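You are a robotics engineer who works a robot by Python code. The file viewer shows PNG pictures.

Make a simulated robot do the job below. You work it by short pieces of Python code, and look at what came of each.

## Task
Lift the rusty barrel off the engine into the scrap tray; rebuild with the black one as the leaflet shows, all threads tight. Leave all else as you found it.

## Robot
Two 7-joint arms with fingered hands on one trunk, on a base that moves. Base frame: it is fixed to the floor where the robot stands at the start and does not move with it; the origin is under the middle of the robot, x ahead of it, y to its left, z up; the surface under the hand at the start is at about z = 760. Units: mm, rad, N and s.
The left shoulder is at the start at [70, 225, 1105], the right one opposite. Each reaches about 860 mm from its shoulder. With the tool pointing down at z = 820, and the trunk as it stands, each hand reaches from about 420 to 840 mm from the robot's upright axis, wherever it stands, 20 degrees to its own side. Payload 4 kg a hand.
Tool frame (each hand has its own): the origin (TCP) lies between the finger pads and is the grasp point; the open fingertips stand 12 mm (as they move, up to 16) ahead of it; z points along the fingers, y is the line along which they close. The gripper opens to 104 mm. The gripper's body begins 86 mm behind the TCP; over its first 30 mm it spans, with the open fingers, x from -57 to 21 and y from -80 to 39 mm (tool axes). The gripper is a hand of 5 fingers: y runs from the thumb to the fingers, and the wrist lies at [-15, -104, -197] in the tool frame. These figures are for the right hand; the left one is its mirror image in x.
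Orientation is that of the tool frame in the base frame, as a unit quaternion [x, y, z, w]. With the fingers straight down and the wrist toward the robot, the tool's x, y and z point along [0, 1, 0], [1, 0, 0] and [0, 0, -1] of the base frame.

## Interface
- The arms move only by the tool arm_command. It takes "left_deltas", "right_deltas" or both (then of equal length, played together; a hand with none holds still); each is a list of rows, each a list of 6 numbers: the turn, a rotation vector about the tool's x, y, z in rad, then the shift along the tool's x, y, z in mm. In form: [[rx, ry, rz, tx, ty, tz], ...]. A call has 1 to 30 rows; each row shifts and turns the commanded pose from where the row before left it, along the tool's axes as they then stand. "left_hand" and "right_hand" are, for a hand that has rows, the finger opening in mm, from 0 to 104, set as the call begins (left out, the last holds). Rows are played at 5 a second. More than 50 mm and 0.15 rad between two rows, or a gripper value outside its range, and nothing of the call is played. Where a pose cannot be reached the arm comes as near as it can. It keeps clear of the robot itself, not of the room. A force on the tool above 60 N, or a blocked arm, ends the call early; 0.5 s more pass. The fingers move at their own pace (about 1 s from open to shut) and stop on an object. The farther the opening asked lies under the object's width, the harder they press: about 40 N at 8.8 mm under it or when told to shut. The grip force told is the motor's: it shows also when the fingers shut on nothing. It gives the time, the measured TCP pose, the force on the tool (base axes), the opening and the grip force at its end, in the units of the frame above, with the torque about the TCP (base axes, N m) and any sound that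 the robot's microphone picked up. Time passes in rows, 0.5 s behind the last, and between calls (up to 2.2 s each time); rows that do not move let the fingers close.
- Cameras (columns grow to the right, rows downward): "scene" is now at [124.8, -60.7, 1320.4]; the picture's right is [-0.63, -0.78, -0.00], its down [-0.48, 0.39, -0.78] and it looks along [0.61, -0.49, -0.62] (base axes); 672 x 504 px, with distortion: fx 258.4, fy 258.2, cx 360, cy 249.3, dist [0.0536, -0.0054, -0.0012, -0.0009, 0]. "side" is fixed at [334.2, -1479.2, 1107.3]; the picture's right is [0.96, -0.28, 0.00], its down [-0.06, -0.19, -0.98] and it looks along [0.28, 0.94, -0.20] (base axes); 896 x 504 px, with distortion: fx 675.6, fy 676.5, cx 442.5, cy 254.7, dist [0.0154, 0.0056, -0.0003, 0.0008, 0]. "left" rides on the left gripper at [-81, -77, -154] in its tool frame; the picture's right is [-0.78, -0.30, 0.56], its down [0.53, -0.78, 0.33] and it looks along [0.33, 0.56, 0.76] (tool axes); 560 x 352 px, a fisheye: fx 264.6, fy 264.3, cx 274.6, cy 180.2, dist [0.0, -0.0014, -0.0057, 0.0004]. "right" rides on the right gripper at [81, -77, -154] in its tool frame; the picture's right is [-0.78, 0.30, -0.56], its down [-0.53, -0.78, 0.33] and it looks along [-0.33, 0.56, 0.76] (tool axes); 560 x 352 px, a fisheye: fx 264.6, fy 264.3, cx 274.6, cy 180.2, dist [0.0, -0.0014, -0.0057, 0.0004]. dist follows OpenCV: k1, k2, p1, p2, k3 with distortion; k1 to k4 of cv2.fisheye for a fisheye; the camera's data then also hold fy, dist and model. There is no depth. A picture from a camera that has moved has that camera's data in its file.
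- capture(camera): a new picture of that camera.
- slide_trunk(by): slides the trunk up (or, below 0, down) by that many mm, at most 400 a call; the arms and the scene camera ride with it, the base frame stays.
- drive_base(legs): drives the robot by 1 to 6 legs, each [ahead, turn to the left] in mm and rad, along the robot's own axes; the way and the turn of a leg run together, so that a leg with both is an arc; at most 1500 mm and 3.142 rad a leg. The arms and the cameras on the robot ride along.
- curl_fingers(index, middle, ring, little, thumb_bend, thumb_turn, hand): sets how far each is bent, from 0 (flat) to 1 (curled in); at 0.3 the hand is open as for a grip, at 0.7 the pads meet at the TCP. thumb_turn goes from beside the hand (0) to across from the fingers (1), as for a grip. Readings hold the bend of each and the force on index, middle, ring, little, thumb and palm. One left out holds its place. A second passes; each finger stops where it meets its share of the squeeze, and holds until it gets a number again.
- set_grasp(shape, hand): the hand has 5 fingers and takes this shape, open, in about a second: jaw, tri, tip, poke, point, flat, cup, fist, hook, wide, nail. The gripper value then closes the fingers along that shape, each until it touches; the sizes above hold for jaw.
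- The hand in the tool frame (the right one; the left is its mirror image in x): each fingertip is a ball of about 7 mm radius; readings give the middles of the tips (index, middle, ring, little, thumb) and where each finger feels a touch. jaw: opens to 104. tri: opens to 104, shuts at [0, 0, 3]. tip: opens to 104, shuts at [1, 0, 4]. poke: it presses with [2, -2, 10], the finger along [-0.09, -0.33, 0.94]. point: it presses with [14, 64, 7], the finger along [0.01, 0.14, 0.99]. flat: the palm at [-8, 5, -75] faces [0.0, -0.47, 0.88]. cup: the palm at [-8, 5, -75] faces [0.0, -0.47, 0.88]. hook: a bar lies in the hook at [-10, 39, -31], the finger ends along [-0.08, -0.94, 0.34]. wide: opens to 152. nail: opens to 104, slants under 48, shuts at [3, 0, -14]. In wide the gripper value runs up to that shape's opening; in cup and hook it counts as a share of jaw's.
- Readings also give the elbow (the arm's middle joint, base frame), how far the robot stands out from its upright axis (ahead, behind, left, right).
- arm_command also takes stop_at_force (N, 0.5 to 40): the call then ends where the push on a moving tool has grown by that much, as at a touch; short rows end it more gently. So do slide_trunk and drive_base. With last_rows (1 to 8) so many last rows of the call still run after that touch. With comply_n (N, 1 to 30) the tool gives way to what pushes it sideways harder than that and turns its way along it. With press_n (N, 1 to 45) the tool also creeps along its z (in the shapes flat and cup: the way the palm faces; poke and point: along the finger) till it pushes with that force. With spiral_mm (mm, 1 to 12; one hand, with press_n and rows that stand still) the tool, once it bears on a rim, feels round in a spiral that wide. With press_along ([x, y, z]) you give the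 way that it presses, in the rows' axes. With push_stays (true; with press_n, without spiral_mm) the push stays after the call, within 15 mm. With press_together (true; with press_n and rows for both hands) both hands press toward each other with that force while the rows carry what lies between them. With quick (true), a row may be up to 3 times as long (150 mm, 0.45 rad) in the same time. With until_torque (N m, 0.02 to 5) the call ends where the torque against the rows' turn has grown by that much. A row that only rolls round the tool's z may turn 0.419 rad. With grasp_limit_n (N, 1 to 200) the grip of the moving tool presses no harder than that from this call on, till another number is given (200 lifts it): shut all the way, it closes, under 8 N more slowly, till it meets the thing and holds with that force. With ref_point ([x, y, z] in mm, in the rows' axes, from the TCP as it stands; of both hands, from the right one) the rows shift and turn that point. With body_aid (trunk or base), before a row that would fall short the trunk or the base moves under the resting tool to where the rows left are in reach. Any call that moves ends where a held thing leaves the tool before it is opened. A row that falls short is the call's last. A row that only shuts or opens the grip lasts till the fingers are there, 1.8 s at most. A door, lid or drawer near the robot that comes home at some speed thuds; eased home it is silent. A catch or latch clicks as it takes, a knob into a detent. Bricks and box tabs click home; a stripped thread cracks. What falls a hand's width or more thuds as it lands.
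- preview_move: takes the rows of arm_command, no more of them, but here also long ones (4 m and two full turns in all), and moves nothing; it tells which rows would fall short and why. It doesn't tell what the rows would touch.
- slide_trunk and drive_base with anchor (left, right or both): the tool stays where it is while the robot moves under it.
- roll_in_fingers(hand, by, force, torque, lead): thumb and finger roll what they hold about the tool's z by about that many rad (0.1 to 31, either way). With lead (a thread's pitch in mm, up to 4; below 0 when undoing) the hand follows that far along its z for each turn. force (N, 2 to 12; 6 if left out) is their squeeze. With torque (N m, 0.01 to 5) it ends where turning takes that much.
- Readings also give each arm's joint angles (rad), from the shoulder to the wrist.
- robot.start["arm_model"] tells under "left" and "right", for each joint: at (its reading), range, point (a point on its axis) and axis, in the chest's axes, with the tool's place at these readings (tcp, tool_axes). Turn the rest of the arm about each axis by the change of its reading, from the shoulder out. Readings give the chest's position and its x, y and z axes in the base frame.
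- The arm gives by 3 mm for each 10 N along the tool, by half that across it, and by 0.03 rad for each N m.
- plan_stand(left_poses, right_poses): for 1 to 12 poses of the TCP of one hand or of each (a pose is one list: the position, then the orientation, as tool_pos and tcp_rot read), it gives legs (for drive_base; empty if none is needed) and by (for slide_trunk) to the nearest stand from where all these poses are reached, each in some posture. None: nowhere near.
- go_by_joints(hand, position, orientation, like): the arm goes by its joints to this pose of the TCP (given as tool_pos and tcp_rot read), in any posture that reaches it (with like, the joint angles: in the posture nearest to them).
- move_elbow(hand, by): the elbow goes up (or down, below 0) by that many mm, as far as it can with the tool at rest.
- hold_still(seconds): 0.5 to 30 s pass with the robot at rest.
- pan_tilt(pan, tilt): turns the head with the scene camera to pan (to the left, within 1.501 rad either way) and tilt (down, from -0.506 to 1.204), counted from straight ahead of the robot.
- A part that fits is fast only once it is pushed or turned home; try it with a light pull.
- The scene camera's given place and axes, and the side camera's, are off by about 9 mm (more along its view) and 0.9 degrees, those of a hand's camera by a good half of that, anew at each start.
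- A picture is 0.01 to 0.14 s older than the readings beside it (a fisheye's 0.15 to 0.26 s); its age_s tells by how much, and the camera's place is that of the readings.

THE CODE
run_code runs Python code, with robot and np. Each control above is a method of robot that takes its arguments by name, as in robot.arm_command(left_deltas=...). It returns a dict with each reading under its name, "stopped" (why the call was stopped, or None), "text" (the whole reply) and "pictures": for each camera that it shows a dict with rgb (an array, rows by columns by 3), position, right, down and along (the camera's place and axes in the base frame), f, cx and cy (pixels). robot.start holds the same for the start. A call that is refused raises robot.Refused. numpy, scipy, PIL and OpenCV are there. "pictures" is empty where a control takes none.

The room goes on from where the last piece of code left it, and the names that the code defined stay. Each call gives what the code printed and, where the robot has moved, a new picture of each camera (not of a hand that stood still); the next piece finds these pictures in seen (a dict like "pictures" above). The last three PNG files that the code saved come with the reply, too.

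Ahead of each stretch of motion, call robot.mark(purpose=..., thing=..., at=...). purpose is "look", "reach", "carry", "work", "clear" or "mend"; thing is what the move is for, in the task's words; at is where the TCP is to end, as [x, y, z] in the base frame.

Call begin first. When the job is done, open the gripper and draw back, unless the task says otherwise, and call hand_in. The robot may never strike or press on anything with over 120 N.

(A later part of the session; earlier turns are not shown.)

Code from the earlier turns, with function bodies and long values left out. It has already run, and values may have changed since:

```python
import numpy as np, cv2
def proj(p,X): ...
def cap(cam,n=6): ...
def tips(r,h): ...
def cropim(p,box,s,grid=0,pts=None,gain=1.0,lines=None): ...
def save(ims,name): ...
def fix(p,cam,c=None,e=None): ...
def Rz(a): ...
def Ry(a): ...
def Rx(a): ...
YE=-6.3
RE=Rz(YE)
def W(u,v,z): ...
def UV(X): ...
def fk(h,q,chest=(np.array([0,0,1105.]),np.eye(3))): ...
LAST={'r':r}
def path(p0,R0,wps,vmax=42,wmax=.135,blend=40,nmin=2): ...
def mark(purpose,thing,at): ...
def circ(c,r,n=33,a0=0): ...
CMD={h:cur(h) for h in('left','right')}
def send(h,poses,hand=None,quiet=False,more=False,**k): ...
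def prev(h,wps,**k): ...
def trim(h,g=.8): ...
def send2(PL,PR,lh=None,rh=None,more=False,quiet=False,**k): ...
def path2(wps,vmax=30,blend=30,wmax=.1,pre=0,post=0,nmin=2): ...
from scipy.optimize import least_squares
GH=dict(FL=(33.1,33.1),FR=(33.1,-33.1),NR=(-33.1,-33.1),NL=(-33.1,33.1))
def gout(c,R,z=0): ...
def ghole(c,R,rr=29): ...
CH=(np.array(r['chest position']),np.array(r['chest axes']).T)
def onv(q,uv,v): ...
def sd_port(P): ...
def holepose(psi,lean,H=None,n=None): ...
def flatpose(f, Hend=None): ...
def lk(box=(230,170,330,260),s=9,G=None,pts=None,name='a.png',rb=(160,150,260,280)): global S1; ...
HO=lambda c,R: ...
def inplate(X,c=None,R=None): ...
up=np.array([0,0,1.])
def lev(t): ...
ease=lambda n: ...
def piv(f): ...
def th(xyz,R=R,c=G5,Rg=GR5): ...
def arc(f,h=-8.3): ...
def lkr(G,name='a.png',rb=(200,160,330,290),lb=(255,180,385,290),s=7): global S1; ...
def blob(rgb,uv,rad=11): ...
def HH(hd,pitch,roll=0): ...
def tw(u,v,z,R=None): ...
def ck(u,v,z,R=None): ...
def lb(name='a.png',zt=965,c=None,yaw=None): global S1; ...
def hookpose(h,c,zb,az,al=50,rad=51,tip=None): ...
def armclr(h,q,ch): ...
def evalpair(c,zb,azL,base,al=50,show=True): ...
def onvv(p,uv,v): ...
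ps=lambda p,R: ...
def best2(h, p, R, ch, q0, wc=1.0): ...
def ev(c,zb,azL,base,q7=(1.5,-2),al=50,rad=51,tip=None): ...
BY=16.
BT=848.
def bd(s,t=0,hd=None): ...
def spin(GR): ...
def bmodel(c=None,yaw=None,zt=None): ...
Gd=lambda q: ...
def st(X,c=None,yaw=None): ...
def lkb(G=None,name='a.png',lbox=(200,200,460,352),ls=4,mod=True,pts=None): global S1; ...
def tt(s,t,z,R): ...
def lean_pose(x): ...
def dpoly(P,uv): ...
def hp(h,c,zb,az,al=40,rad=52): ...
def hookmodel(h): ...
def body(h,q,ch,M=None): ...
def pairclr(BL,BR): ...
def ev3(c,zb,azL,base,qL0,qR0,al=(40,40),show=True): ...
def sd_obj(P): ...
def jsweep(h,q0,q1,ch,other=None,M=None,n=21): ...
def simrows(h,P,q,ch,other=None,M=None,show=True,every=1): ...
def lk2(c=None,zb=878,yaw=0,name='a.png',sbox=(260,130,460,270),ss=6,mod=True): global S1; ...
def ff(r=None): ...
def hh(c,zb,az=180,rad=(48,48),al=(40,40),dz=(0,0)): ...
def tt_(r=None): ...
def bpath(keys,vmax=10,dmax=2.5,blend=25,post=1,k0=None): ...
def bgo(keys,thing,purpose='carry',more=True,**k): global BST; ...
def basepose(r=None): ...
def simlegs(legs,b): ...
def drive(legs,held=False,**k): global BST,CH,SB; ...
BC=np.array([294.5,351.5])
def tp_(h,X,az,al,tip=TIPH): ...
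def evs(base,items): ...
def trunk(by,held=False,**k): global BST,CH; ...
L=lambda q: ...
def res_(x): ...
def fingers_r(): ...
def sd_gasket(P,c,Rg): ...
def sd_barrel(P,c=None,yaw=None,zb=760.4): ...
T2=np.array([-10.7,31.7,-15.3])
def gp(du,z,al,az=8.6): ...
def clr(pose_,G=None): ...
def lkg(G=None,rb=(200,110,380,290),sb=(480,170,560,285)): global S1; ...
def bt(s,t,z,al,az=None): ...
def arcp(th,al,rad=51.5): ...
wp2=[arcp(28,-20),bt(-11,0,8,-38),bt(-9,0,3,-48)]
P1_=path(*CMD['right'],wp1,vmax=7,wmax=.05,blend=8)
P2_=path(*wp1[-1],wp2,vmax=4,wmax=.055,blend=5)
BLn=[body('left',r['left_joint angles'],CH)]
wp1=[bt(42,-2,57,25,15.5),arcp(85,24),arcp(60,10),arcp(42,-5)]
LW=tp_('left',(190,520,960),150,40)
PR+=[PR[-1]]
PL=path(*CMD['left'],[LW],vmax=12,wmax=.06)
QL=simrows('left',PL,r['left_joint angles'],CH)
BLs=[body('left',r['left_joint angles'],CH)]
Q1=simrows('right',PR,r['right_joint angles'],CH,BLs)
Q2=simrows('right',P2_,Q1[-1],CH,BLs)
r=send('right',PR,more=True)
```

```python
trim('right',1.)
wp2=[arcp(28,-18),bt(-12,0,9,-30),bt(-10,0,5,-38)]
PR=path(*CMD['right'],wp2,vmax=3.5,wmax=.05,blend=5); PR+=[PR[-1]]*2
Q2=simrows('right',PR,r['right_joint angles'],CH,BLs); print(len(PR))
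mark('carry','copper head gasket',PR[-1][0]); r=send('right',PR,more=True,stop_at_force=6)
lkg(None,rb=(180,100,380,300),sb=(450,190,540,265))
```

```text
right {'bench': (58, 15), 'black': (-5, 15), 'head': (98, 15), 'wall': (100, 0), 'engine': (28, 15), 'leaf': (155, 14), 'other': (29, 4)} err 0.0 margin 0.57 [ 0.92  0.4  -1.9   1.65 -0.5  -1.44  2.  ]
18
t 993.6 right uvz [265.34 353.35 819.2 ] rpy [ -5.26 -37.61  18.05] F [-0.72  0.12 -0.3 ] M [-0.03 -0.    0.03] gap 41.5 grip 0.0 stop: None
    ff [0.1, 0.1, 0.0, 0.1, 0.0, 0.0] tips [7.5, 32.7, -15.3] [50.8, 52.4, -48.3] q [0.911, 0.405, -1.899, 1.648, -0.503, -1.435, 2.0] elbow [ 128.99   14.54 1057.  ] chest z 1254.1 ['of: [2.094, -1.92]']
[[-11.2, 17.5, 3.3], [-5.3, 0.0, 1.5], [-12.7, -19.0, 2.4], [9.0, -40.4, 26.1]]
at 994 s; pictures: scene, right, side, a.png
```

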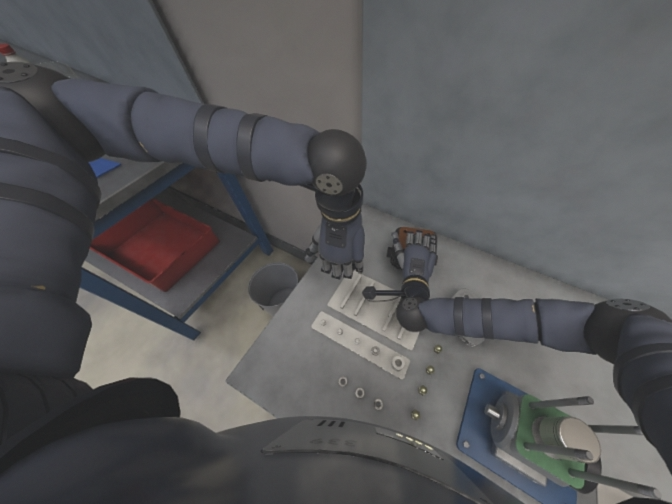

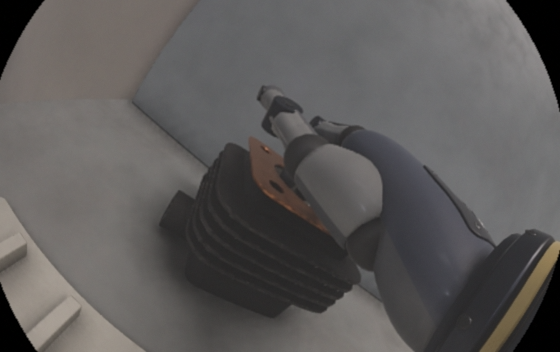

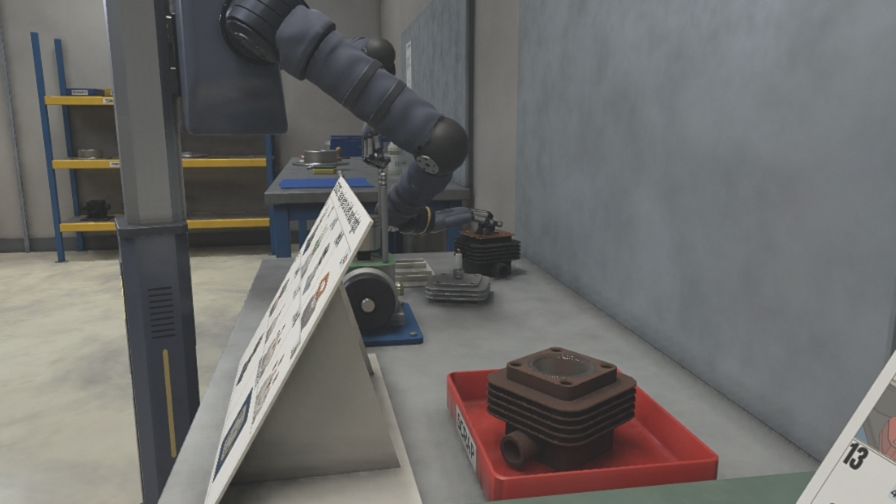

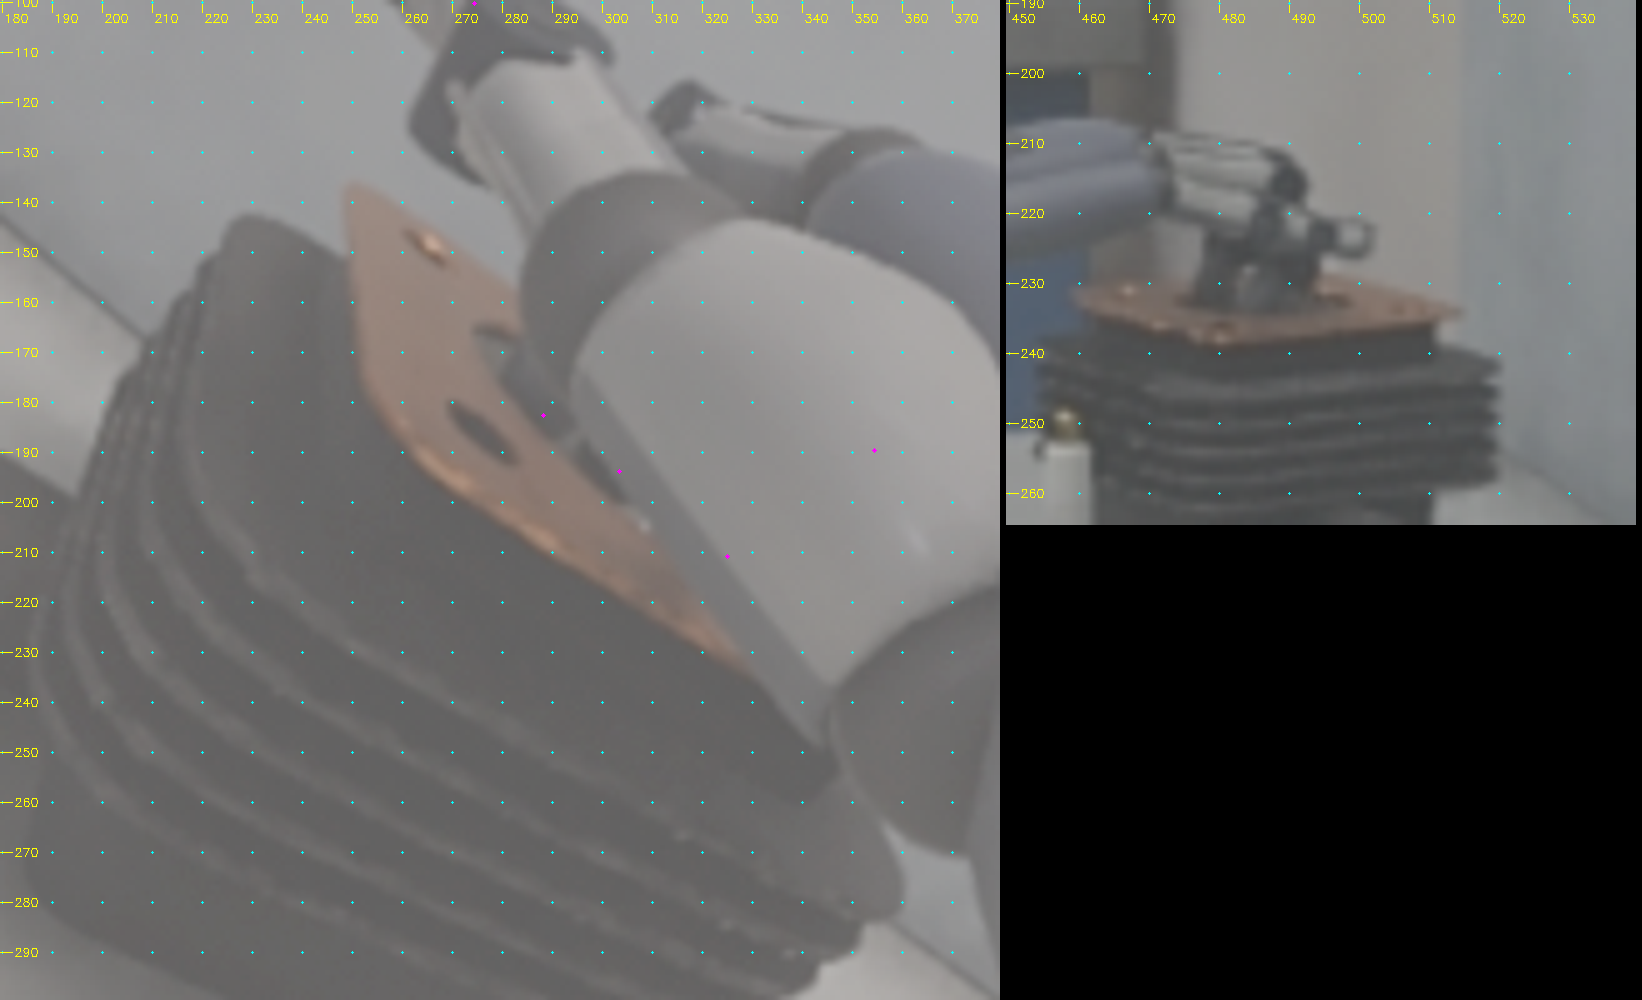

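```python
S1={k:fix(cap(k,8),k) for k in ['left','right','side']}
def flatG(s,t,yaw,z=1.): return W(*bd(s,t),BT+z),Rz(YE+BY+yaw)
def gl(q,G): return [proj(q,gout(*G)),proj(q,ghole(*G))]+[proj(q,G[0]+circ(np.r_[GH[k],0],6,13)@G[1].T) for k in GH]
G=flatG(0,0,0,1.5)
save([cropim(S1['left'],(235,235,345,335),8,10,None,2.2,gl(S1['left'],G)+[proj(S1['left'],bmodel()[1])]),cropim(S1['right'],(205,125,365,290),5,10,None,2.0,gl(S1['right'],G)+[proj(S1['right'],bmodel()[1])])],'a.png')
save([cropim(S1['left'],(235,235,345,335),9,10,None,2.2)],'b.png')
```

```text
at 994 s; pictures: a.png, b.png
```

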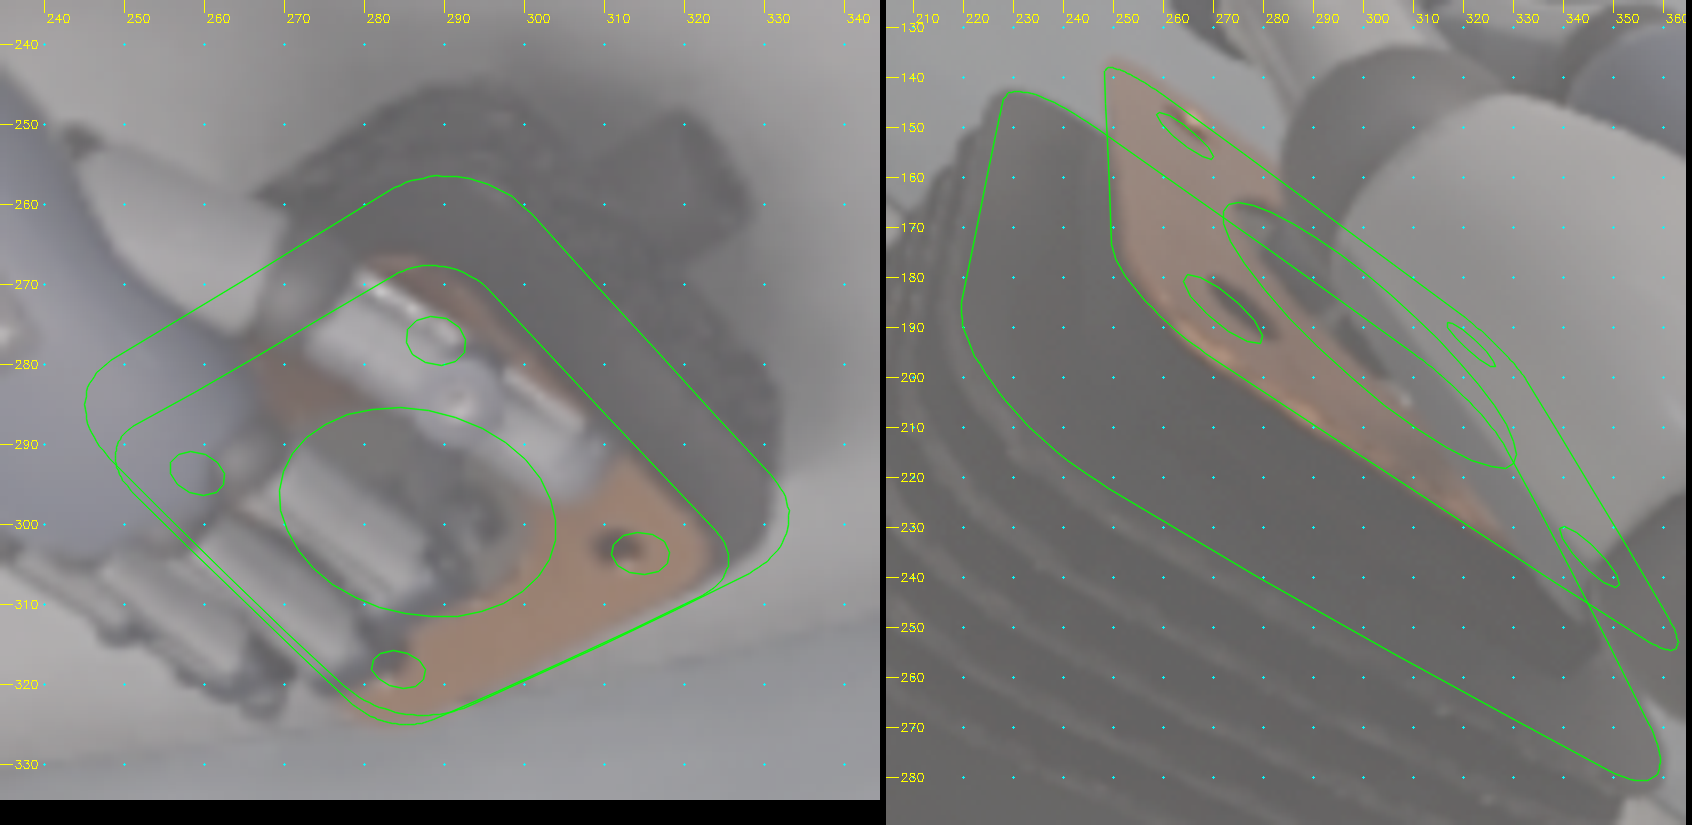

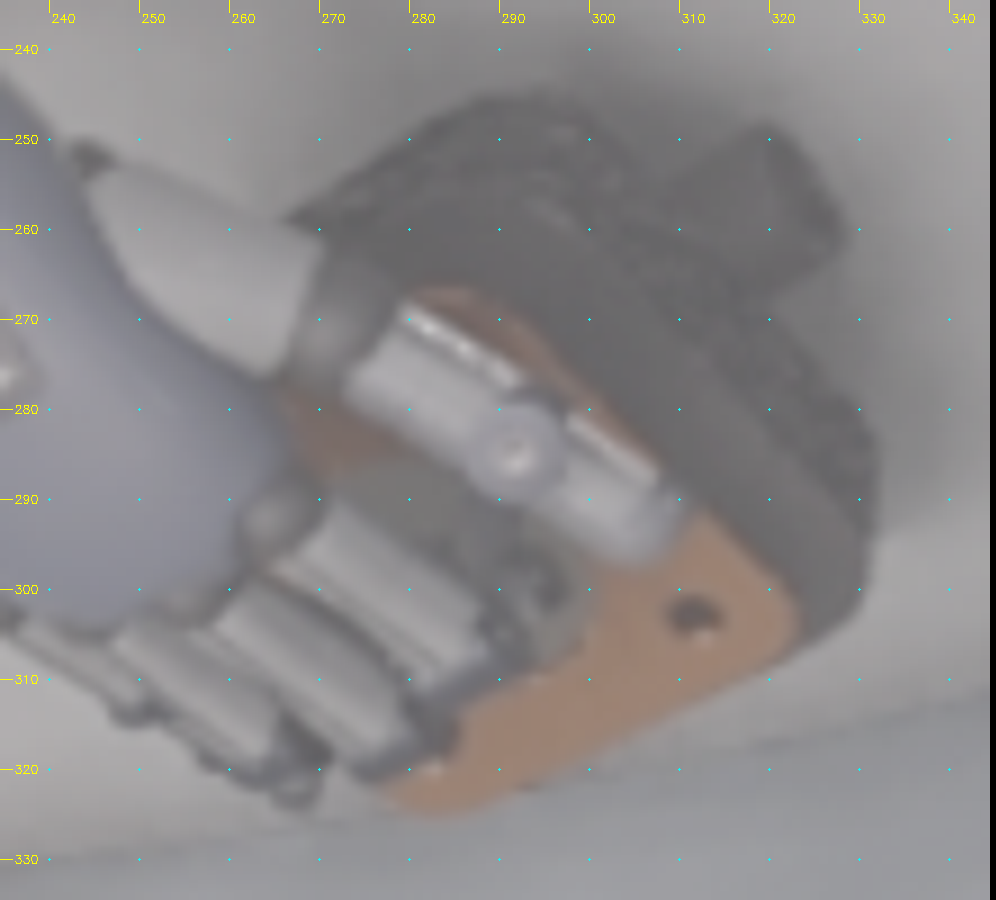

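```python
trim('right',1.)
wp=[bt(-5,0,5,-38),bt(-2,0,26,-33),bt(30,0,50,0),bt(72,0,30,36)]
PR=path(*CMD['right'],wp,vmax=12,wmax=.1,blend=10); PR+=[PR[-1]]*2
Q2=simrows('right',PR,r['right_joint angles'],CH,BLs); print(len(PR)); print(clr(wp[-1]))
mark('clear','copper head gasket',PR[-1][0]); r=send('right',PR,more=True)
S1={k:fix(cap(k,8),k) for k in ['left','right','side']}
save([cropim(S1['right'],(130,150,340,352),6,10,None,1.8,gl(S1['right'],G)[:2]+[proj(S1['right'],bmodel()[1])])],'a.png')
```

```text
right {'bench': (58, 0), 'black': (-5, 0), 'head': (97, 0), 'wall': (12, 15), 'engine': (28, 0), 'leaf': (155, 0), 'other': (38, 4)} err 0.0 margin 0.52 [ 1.29  0.12 -1.5   0.79  1.33 -1.39  0.7 ]
18
 gas 25.8(mid) bar 29.9(mid) wall 7.0(lit) bench 94.5(mid)
t 997.5 right uvz [328.79 371.82 885.1 ] rpy [ 4.5  35.99 17.92] F [ 0.18 -0.68  0.  ] M [-0.02  0.01  0.01] gap 41.5 grip 0.1 stop: None
    ff [0.0, 0.1, 0.0, 0.0, 0.0, 0.0] tips [7.5, 32.7, -15.3] [50.8, 52.4, -48.3] q [1.279, 0.119, -1.477, 0.777, 1.314, -1.396, 0.681] elbow [ 172.99  125.44 1160.8 ] chest z 1253.5 ['f: [0.524, -0.873]']
at 997 s; pictures: scene, right, side, a.png
```

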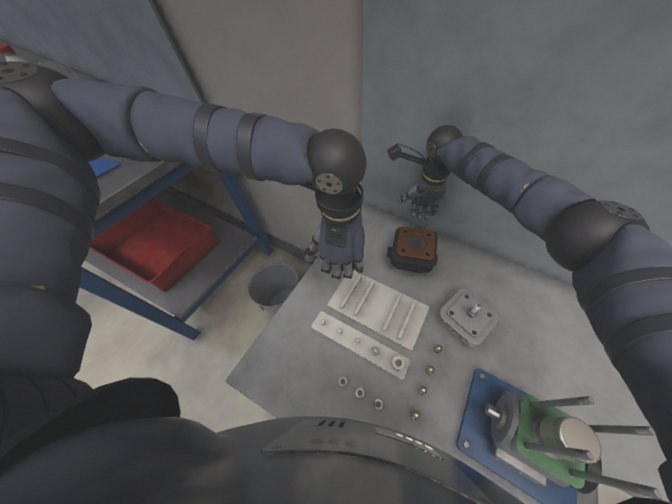

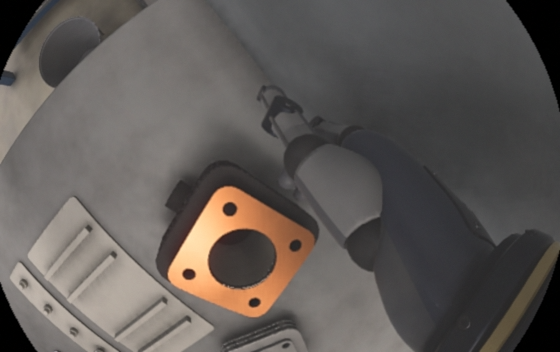

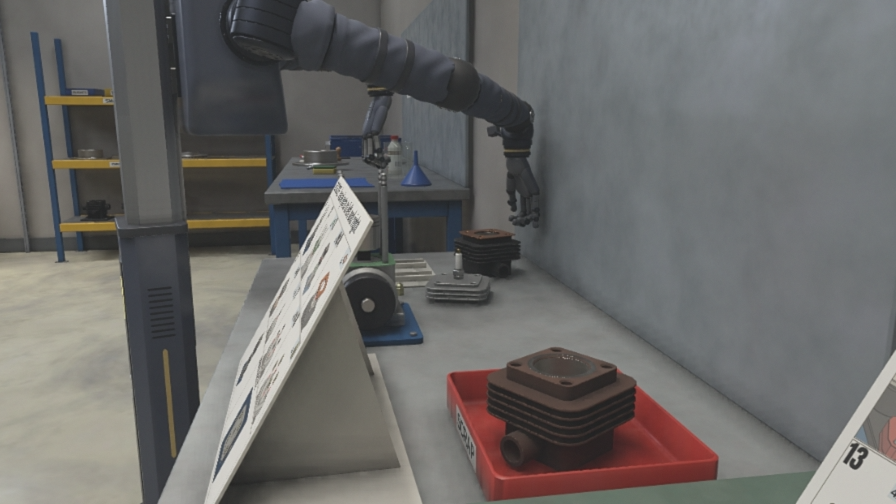

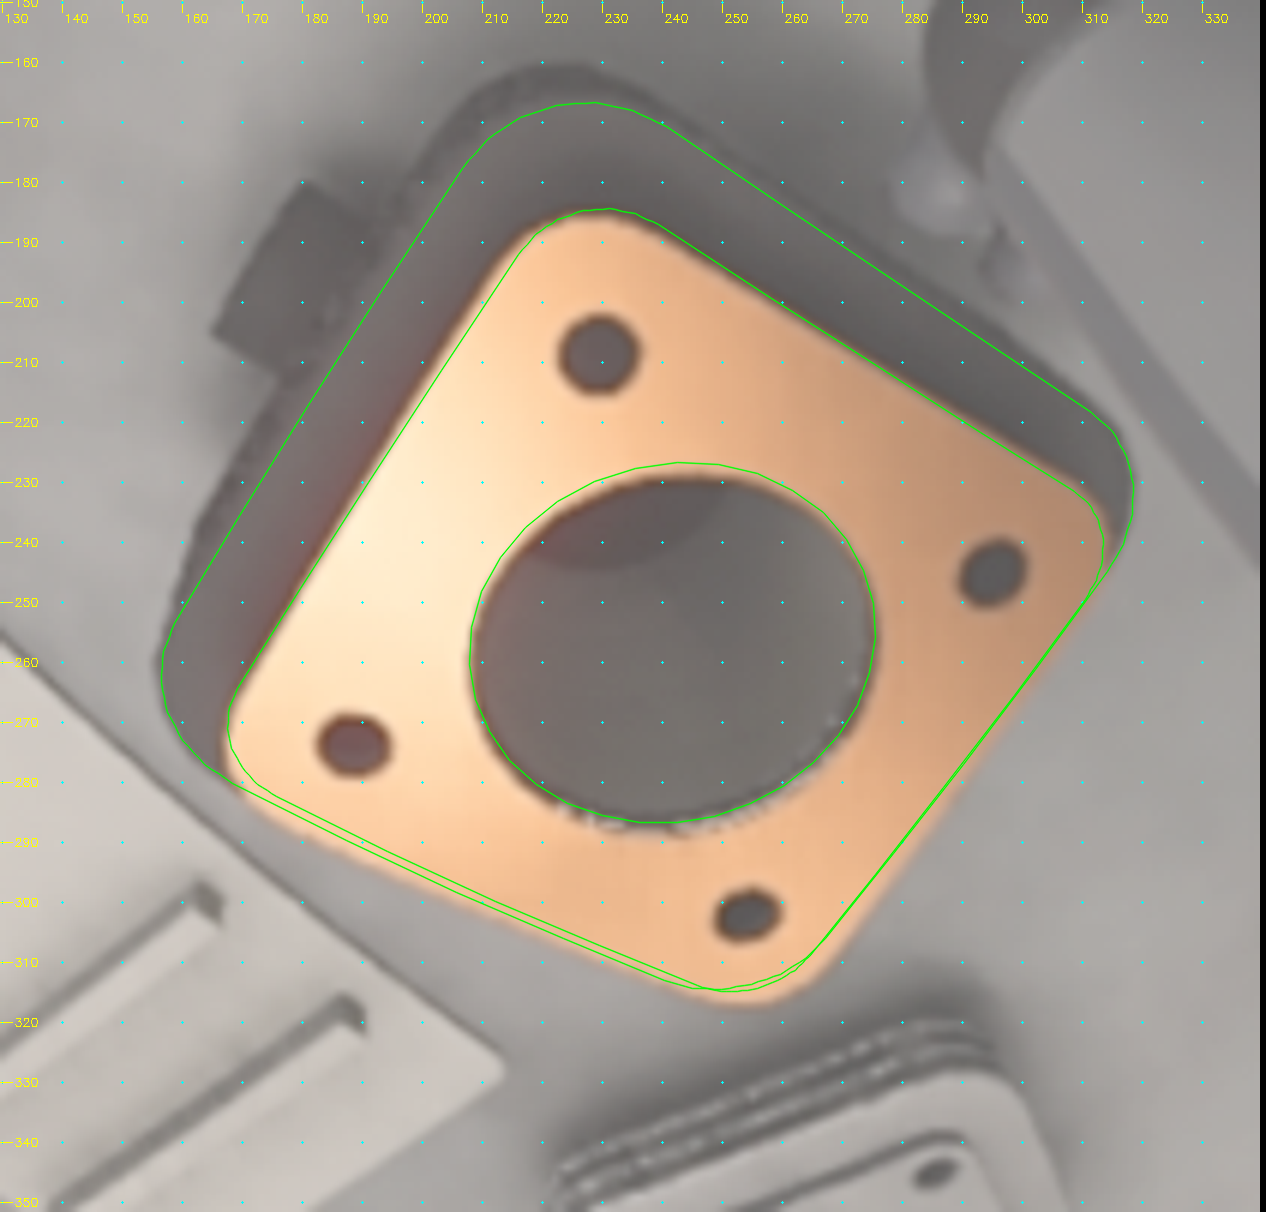

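```python
def edgepts(q,P,rng=4,pol=None,chan=None):
    """refine a projected outline to the strongest nearby edge along its normals"""
    from scipy.ndimage import map_coordinates,gaussian_filter
    im=q['rgb'].astype(float); g=im.mean(2) if chan is None else chan(im); g=gaussian_filter(g,.6); o=[]
    T=np.gradient(P,axis=0); N=np.c_[T[:,1],-T[:,0]]; N/=np.maximum(np.linalg.norm(N,axis=1),1e-9)[:,None]; N*=np.sign(((P-P.mean(0))*N).sum(1))[:,None]
    ts=np.arange(-rng,rng+.01,.2)
    for p_,n_ in zip(P,N):
        X=p_+ts[:,None]*n_; v=map_coordinates(g,[X[:,1],X[:,0]],order=3,mode='nearest',prefilter=False); d=np.gradient(v)/.2; d=np.abs(d) if pol is None else d*pol; i=d.argmax(); o.append([*X[i],d[i]*(0<i<len(ts)-1)])
    return np.array(o)
q=S1['right']
obs_={'FL':(229.5,208.7),'FR':(295.2,245.2),'NR':(254.3,302.2),'NL':(188.6,273.9)}
f_=lambda x:np.concatenate([proj(q,flatG(*x)[0]+flatG(*x)[1]@np.r_[GH[k],0])-uv for k,uv in obs_.items()])
o=least_squares(f_,[0,0,0,1.5]); print('gasket s,t,yaw,z',o.x,np.round(o.fun,1))
o2=least_squares(lambda x:f_([*x,1.5]),[0,0,0]); print('z fixed',o2.x,np.round(o2.fun,1))
save([cropim(q,(145,150,335,330),7,10,None,3.2)],'a.png')
```

```text
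gasket s,t,yaw,z [-0.32  0.04  1.74  4.66] [-0.  0.  0. -0. -0.  0.  0. -0.]
z fixed [-1.34 -1.21  1.74] [ 0.1  0.7 -0.8  0.  -0.3 -0.7  0.8 -0.4]
at 997 s; pictures: a.png
```

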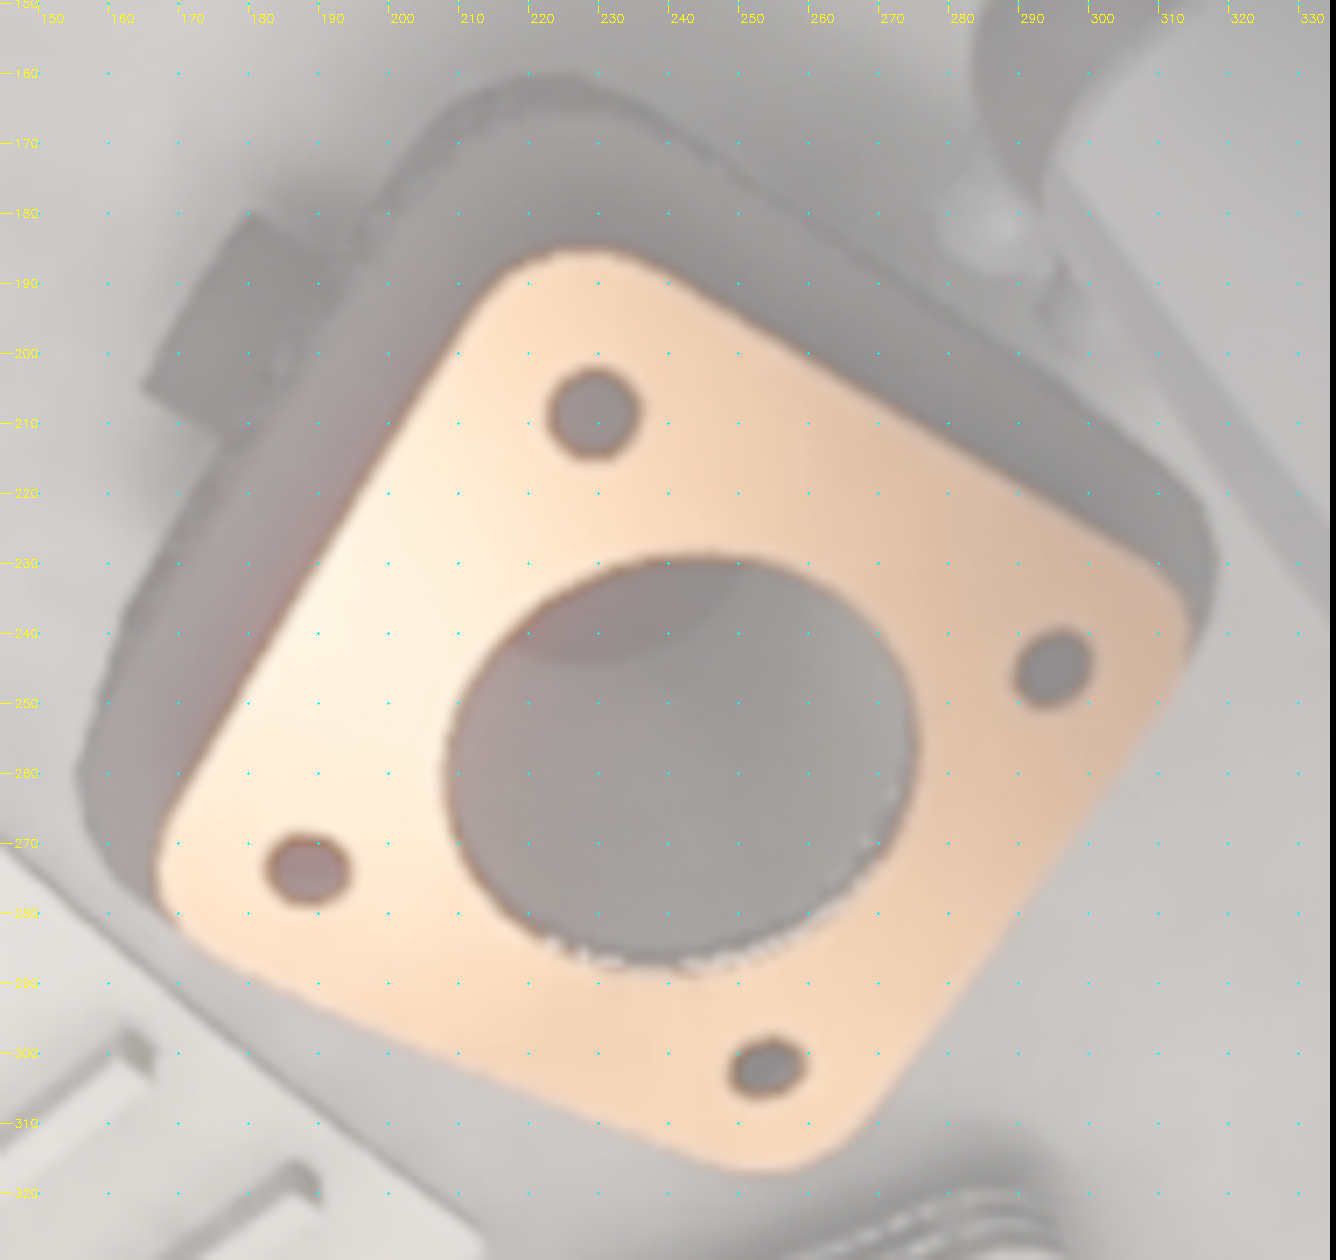

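```python
BY=16.3
mark('reach','black barrel',hh(BC,760,180+BY,(72,72))[0][0])
r=robot.curl_fingers(little=.36,hand='right'); r=robot.curl_fingers(thumb_turn=0.,hand='left'); LAST['r']=r
trim('right',1.); trim('left',1.)
a,b=hh(BC,850,180+BY,(75,72))
PL=path(*CMD['left'],[(a[0]+W(-25,25,0)-W(0,0,0)+45*up,a[1]),a],vmax=26,blend=40); PR=path(*CMD['right'],[b],vmax=3,wmax=.02)
QL=simrows('left',PL,r['left_joint angles'],CH,[body('right',r['right_joint angles'],CH)]); print(clr(b))
r=send2(PL,PR); r=trunk(-65.); ff(); tt_()
```

```text
left {'bench': (66, 10), 'black': (10, 10), 'head': (85, 10), 'wall': (178, 10), 'engine': (263, 10), 'leaf': (472, 10), 'other': (13, 10)} err 0.0 margin 0.38 [ 1.37  0.04 -1.77  1.34  1.37 -1.31 -1.81]
 gas 23.8(mid) bar 27.9(mid) wall 6.2(lit) bench 91.8(mid)
t 1001.9 left uvz [251.34 348.88 885.3 ] rpy [   5.1    39.67 -162.02] F [-1.04  0.29 -0.1 ] M [ 0.03 -0.04 -0.04] gap 41.2 grip 0.0 stop: None
t 1001.9 right uvz [325.89 372.61 883.3 ] rpy [ 5.24 39.64 18.37] F [ 0.33  0.64 -0.4 ] M [0.02 0.   0.01] gap 41.5 grip 0.0 stop: None
t 1003.3 left uvz [251.26 347.77 822.1 ] rpy [   5.1    39.67 -162.02] F [-0.43  0.25 -0.5 ] M [-0.01 -0.    0.03] gap 41.2 grip 0.0 stop: None
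    ff [0.0, 0.1, 0.0, 0.0, 0.0, 0.1] tips [-8.0, 32.5, -16.9] [-50.6, 52.3, -48.1] q [1.363, 0.037, -1.775, 1.335, 1.363, -1.309, -1.81] elbow [  43.96  568.76 1122.9 ] chest z 1191.4 []
t 1003.3 right uvz [326.29 371.75 820.8 ] rpy [ 5.27 39.53 18.29] F [ 1.  -0.9 -0.4] M [0.01 0.01 0.02] gap 41.5 grip 0.1 stop: None
    ff [0.0, 0.0, 0.1, 0.0, 0.0, 0.1] tips [7.5, 32.7, -15.3] [50.8, 52.4, -48.3] q [1.283, 0.052, -1.473, 0.628, 1.365, -1.429, 0.595] elbow [ 166.7   145.97 1098.2 ] chest z 1191.4 []
  ffL [0.0, 0.1, 0.0, 0.0, 0.0, 0.1] ffR [0.0, 0.0, 0.1, 0.0, 0.0, 0.1]
   left [[214.7, 345.5, 814.2], [220.7, 329.4, 807.5], [225.7, 311.2, 813.7], [217.4, 289.8, 802.6]]
   right [[357.7, 388.8, 811.6], [362.0, 371.8, 805.5], [366.5, 353.4, 813.0], [386.9, 340.3, 800.8]]
  tool left [[-8.0, 32.5, -16.9], [9.2, 35.8, -10.9], [28.0, 32.0, -15.9], [46.3, 49.8, -16.4]]
  tool right [[7.5, 32.7, -15.3], [-10.0, 36.1, -10.2], [-29.0, 30.7, -15.4], [-47.3, 50.6, -16.2]]
at 1003 s; pictures: scene, right, left, side
```

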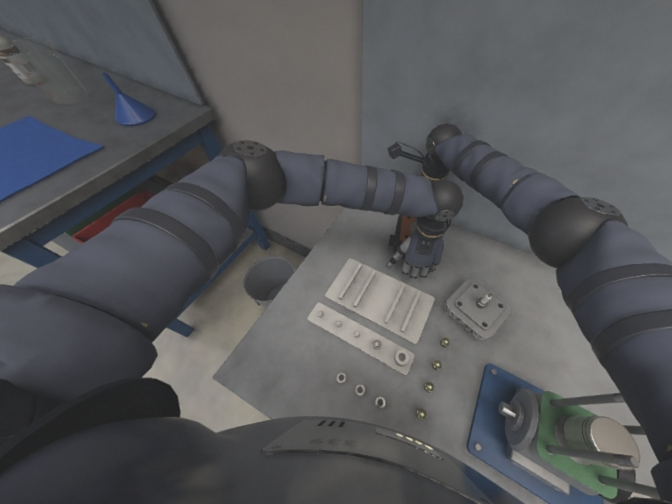

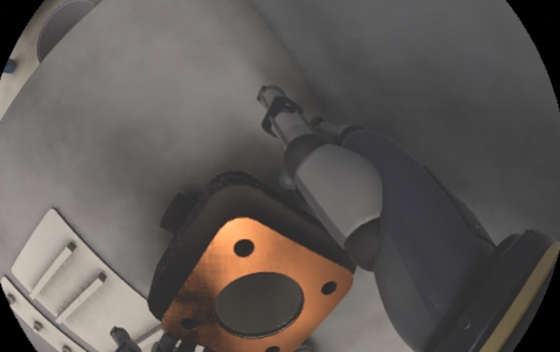

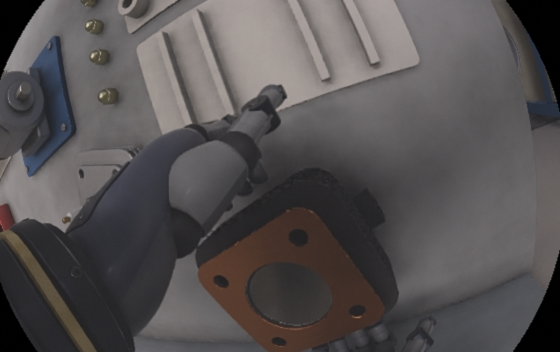

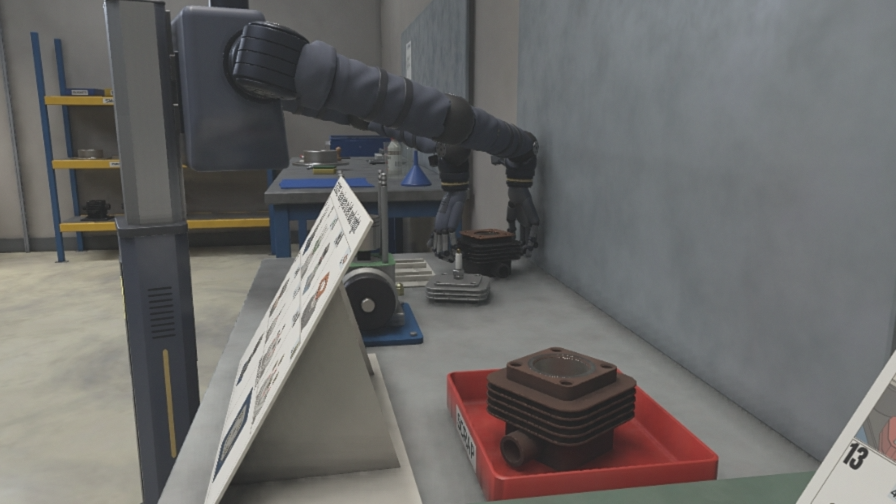

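```python
trim('left',1.); trim('right',1.)
S1={k:fix(cap(k,4),k) for k in ['left','right']}
G=flatG(-.5,-.5,1.4,2.5)
save([cropim(S1['left'],(180,150,420,352),4,20,None,2.4,gl(S1['left'],G)+[proj(S1['left'],bmodel(zt=848.5)[1])]),cropim(S1['right'],(130,150,370,352),4,20,None,2.4,gl(S1['right'],G)+[proj(S1['right'],bmodel(zt=848.5)[1])])],'c.png')
AZB=180+BY
PL,PR=path2([hh(BC,761.5,AZB,(72,71)),hh(BC,761,AZB,(51,51))],vmax=5,blend=5,post=1)
mark('reach','black barrel',PL[-1][0]); r=send2(PL,PR,stop_at_force=5); ff()
for h in ('left','right'): print(h,[list(st(t)) for t in tips(r,h)[:4]])
```

```text
t 1006.1 left uvz [275.55 355.58 795.7 ] rpy [   5.13   39.56 -162.11] F [-1.83 -0.71  1.  ] M [-0.03  0.01 -0.08] gap 41.2 grip 1.3 stop: None
t 1006.1 right uvz [306.58 364.34 795.1 ] rpy [ 5.19 39.62 18.26] F [ 0.58 -0.74 -0.1 ] M [0.04 0.01 0.  ] gap 41.5 grip 0.2 stop: None
  ffL [0.0, 0.1, 2.2, 0.0, 0.1, 0.1] ffR [0.1, 0.1, 0.2, 0.0, 0.0, 0.0]
   left [[239.0, 353.4, 787.9], [245.0, 337.2, 781.1], [249.8, 319.2, 788.1], [241.5, 297.6, 776.3]]
   right [[337.9, 381.4, 785.9], [342.2, 364.4, 779.8], [346.8, 346.0, 787.2], [367.1, 332.9, 775.1]]
left [[-52.8, 17.4, -60.1], [-51.5, 0.2, -66.9], [-52.0, -18.4, -59.9], [-66.0, -36.8, -71.7]]
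right [[50.1, 16.5, -62.1], [49.5, -1.0, -68.2], [48.7, -20.0, -60.8], [64.5, -38.3, -72.9]]
at 1006 s; pictures: scene, right, left, side, c.png
```

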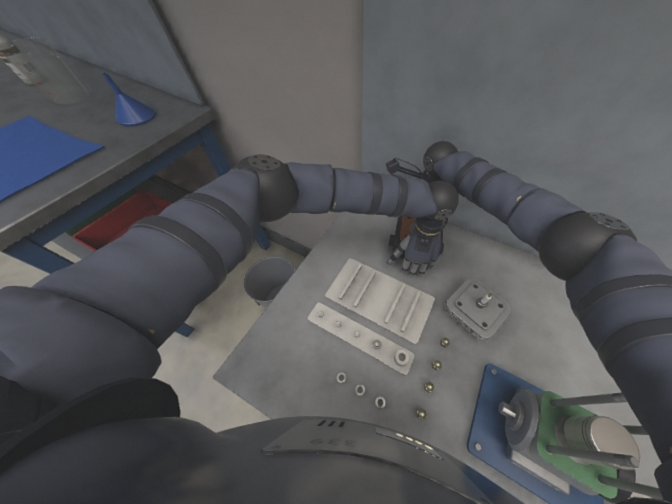

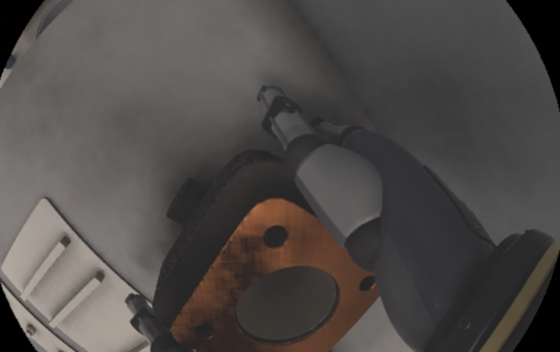

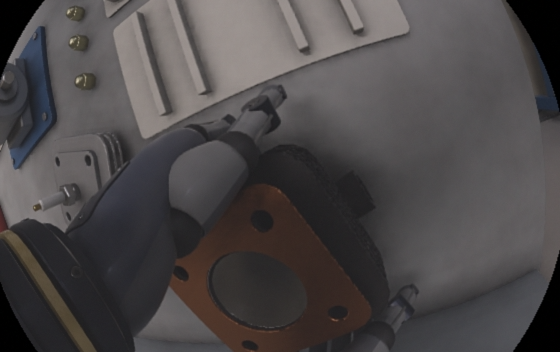

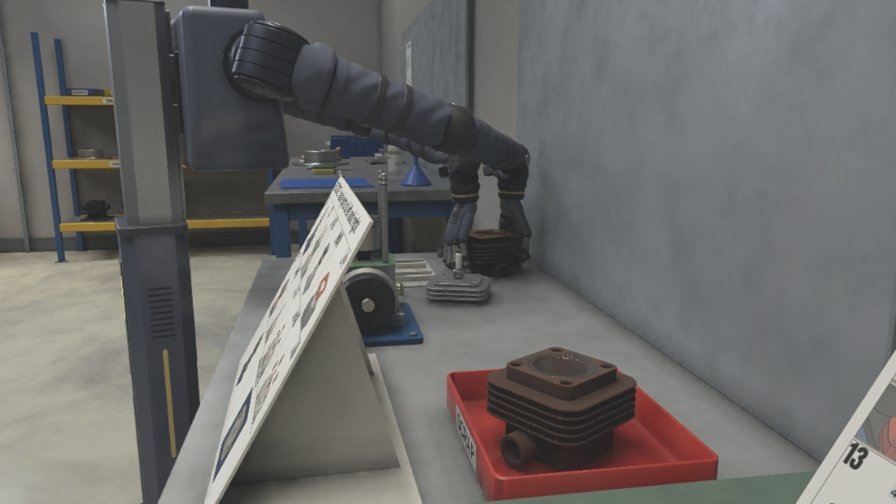

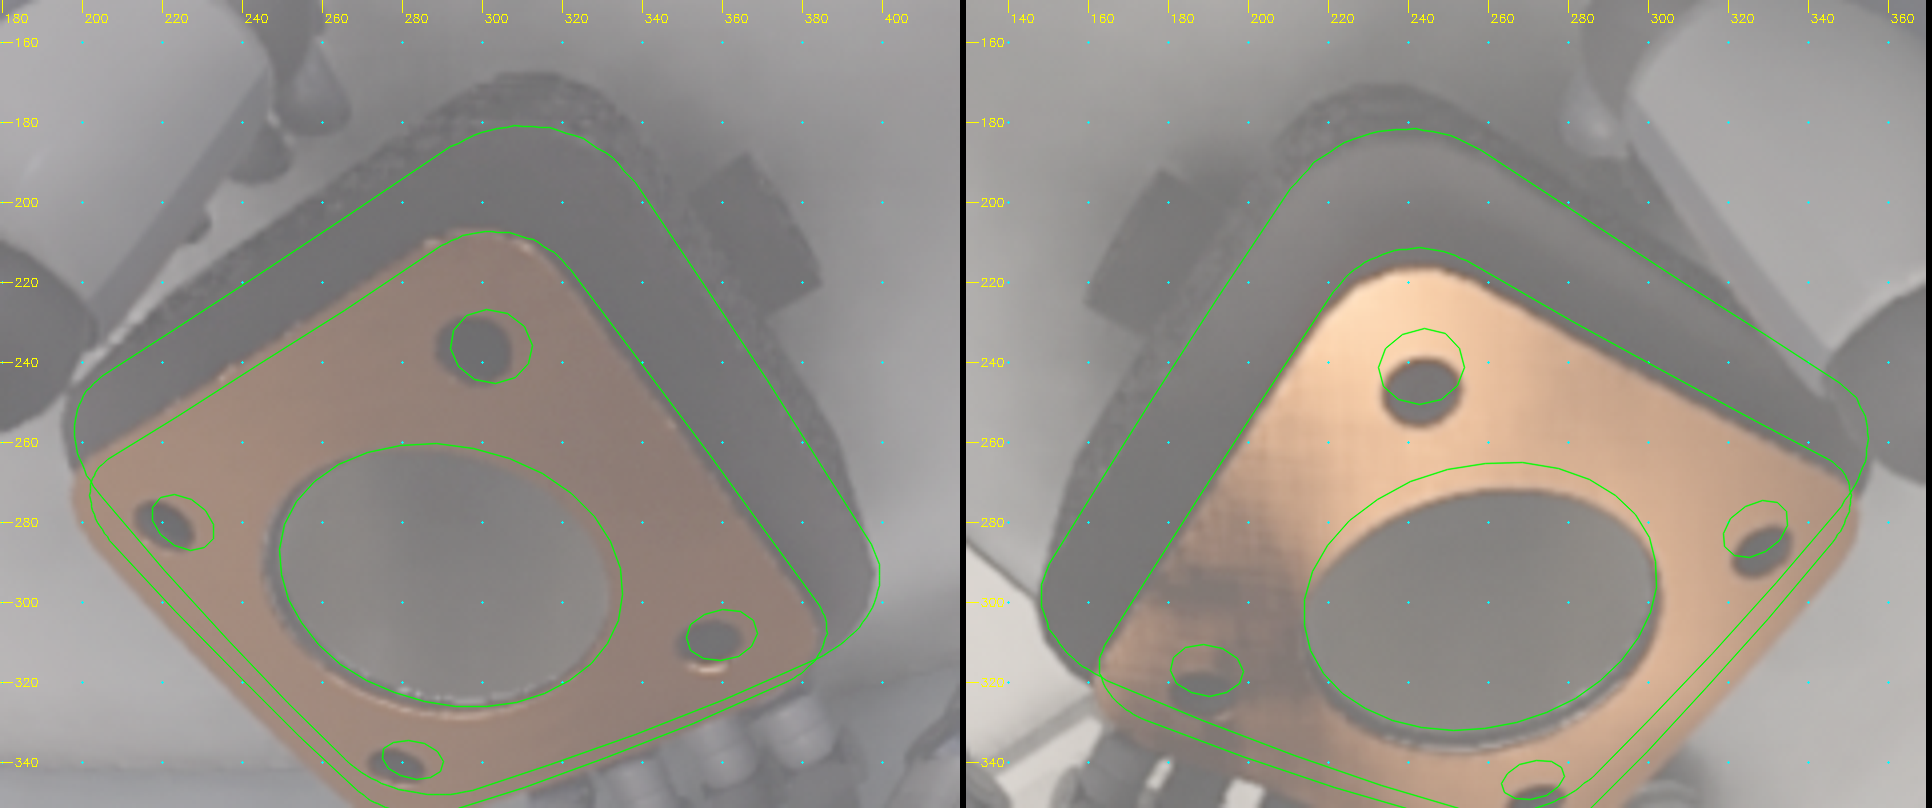

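```python
cB=bd(-1.7,0); RAD=(48.5,48.5); DZ=(0.5,0)
PL,PR=path2([hh(cB,768,AZB,(50,50),dz=DZ),hh(cB,780,AZB,RAD,dz=DZ),hh(cB,815,AZB,RAD,dz=DZ)],vmax=4,blend=3,post=2)
mark('carry','black barrel',PL[-1][0]); r=send2(PL,PR,more=True); ff(); tt_()
BST=np.array([*cB,815,AZB])
def fitheld(obs,x0=None,show=True,zt=None):
    """gasket top-face pose from hole pixels; returns centre (bench), yaw, tilts"""
    x0=np.r_[BST[0],BST[1],BST[2]+70,BST[3]-180,0,0] if x0 is None else x0
    def Gp(x): return W(*x[:3]),RE@Ry(x[5])@Rx(x[4])@Rz(x[3])
    f=lambda x:np.concatenate([proj(S1[c],Gp(x)[0]+Gp(x)[1]@np.r_[GH[k],0])-uv for c,k,uv in obs])
    o=least_squares(f,x0)
    if show: print('u,v,z,yaw,tilt_u,tilt_v',np.round(o.x,2),'res',np.round(o.fun,1))
    return o.x,Gp(o.x)
S1={k:fix(cap(k,4),k) for k in ['left','right','side']}
save([cropim(S1['left'],(160,130,400,352),4,20,None,2.2),cropim(S1['right'],(140,130,380,352),4,20,None,2.2)],'a.png')
save([cropim(S1['side'],(430,170,550,290),7,10,None,1.6)],'b.png')
```

```text
t 1010.2 left uvz [277.76 358.34 838.7 ] rpy [   4.82   39.77 -163.07] F [ -9.08  -0.7  -20.3 ] M [ 0.34 -0.59 -0.35] gap 40.7 grip 13.4 stop: None
    ff [12.1, 4.5, 8.0, 3.5, 0.0, 0.0] tips [-9.1, 38.6, -14.0] [-50.6, 52.3, -48.1] q [1.401, 0.026, -1.754, 1.271, 1.401, -1.33, -1.888] elbow [  46.62  564.72 1131.3 ] chest z 1189.6 [' of: [0.0, -2.967]', ' of: [0.0, -1.047]']
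t 1010.2 right uvz [304.9  361.34 837.3 ] rpy [ 5.58 41.11 19.07] F [  8.02   0.28 -19.4 ] M [0.09 0.71 0.33] gap 41.1 grip 14.8 stop: None
    ff [8.2, 2.3, 9.3, 10.4, 0.0, 0.0] tips [8.7, 39.4, -13.4] [50.8, 52.4, -48.3] q [1.3, 0.171, -1.48, 0.89, 1.384, -1.491, 0.723] elbow [ 180.68  113.21 1105.  ] chest z 1189.6 [' of: [0.0, -2.967]', ' of: [0.0, -1.047]']
  ffL [12.1, 4.5, 8.0, 3.5, 0.0, 0.0] ffR [8.2, 2.3, 9.3, 10.4, 0.0, 0.0]
   left [[238.1, 357.0, 824.7], [243.7, 339.2, 820.8], [250.1, 320.5, 825.5], [242.3, 299.8, 817.1]]
   right [[339.1, 380.9, 821.3], [342.3, 360.5, 818.8], [347.7, 344.3, 823.3], [361.3, 328.9, 816.5]]
  tool left [[-9.1, 38.6, -14.0], [9.6, 40.5, -10.7], [29.3, 36.5, -13.6], [47.2, 51.7, -15.6]]
  tool right [[8.7, 39.4, -13.4], [-11.7, 38.9, -9.7], [-28.8, 36.2, -13.3], [-47.5, 47.1, -13.9]]
at 1010 s; pictures: scene, right, left, side, a.png, b.png
```

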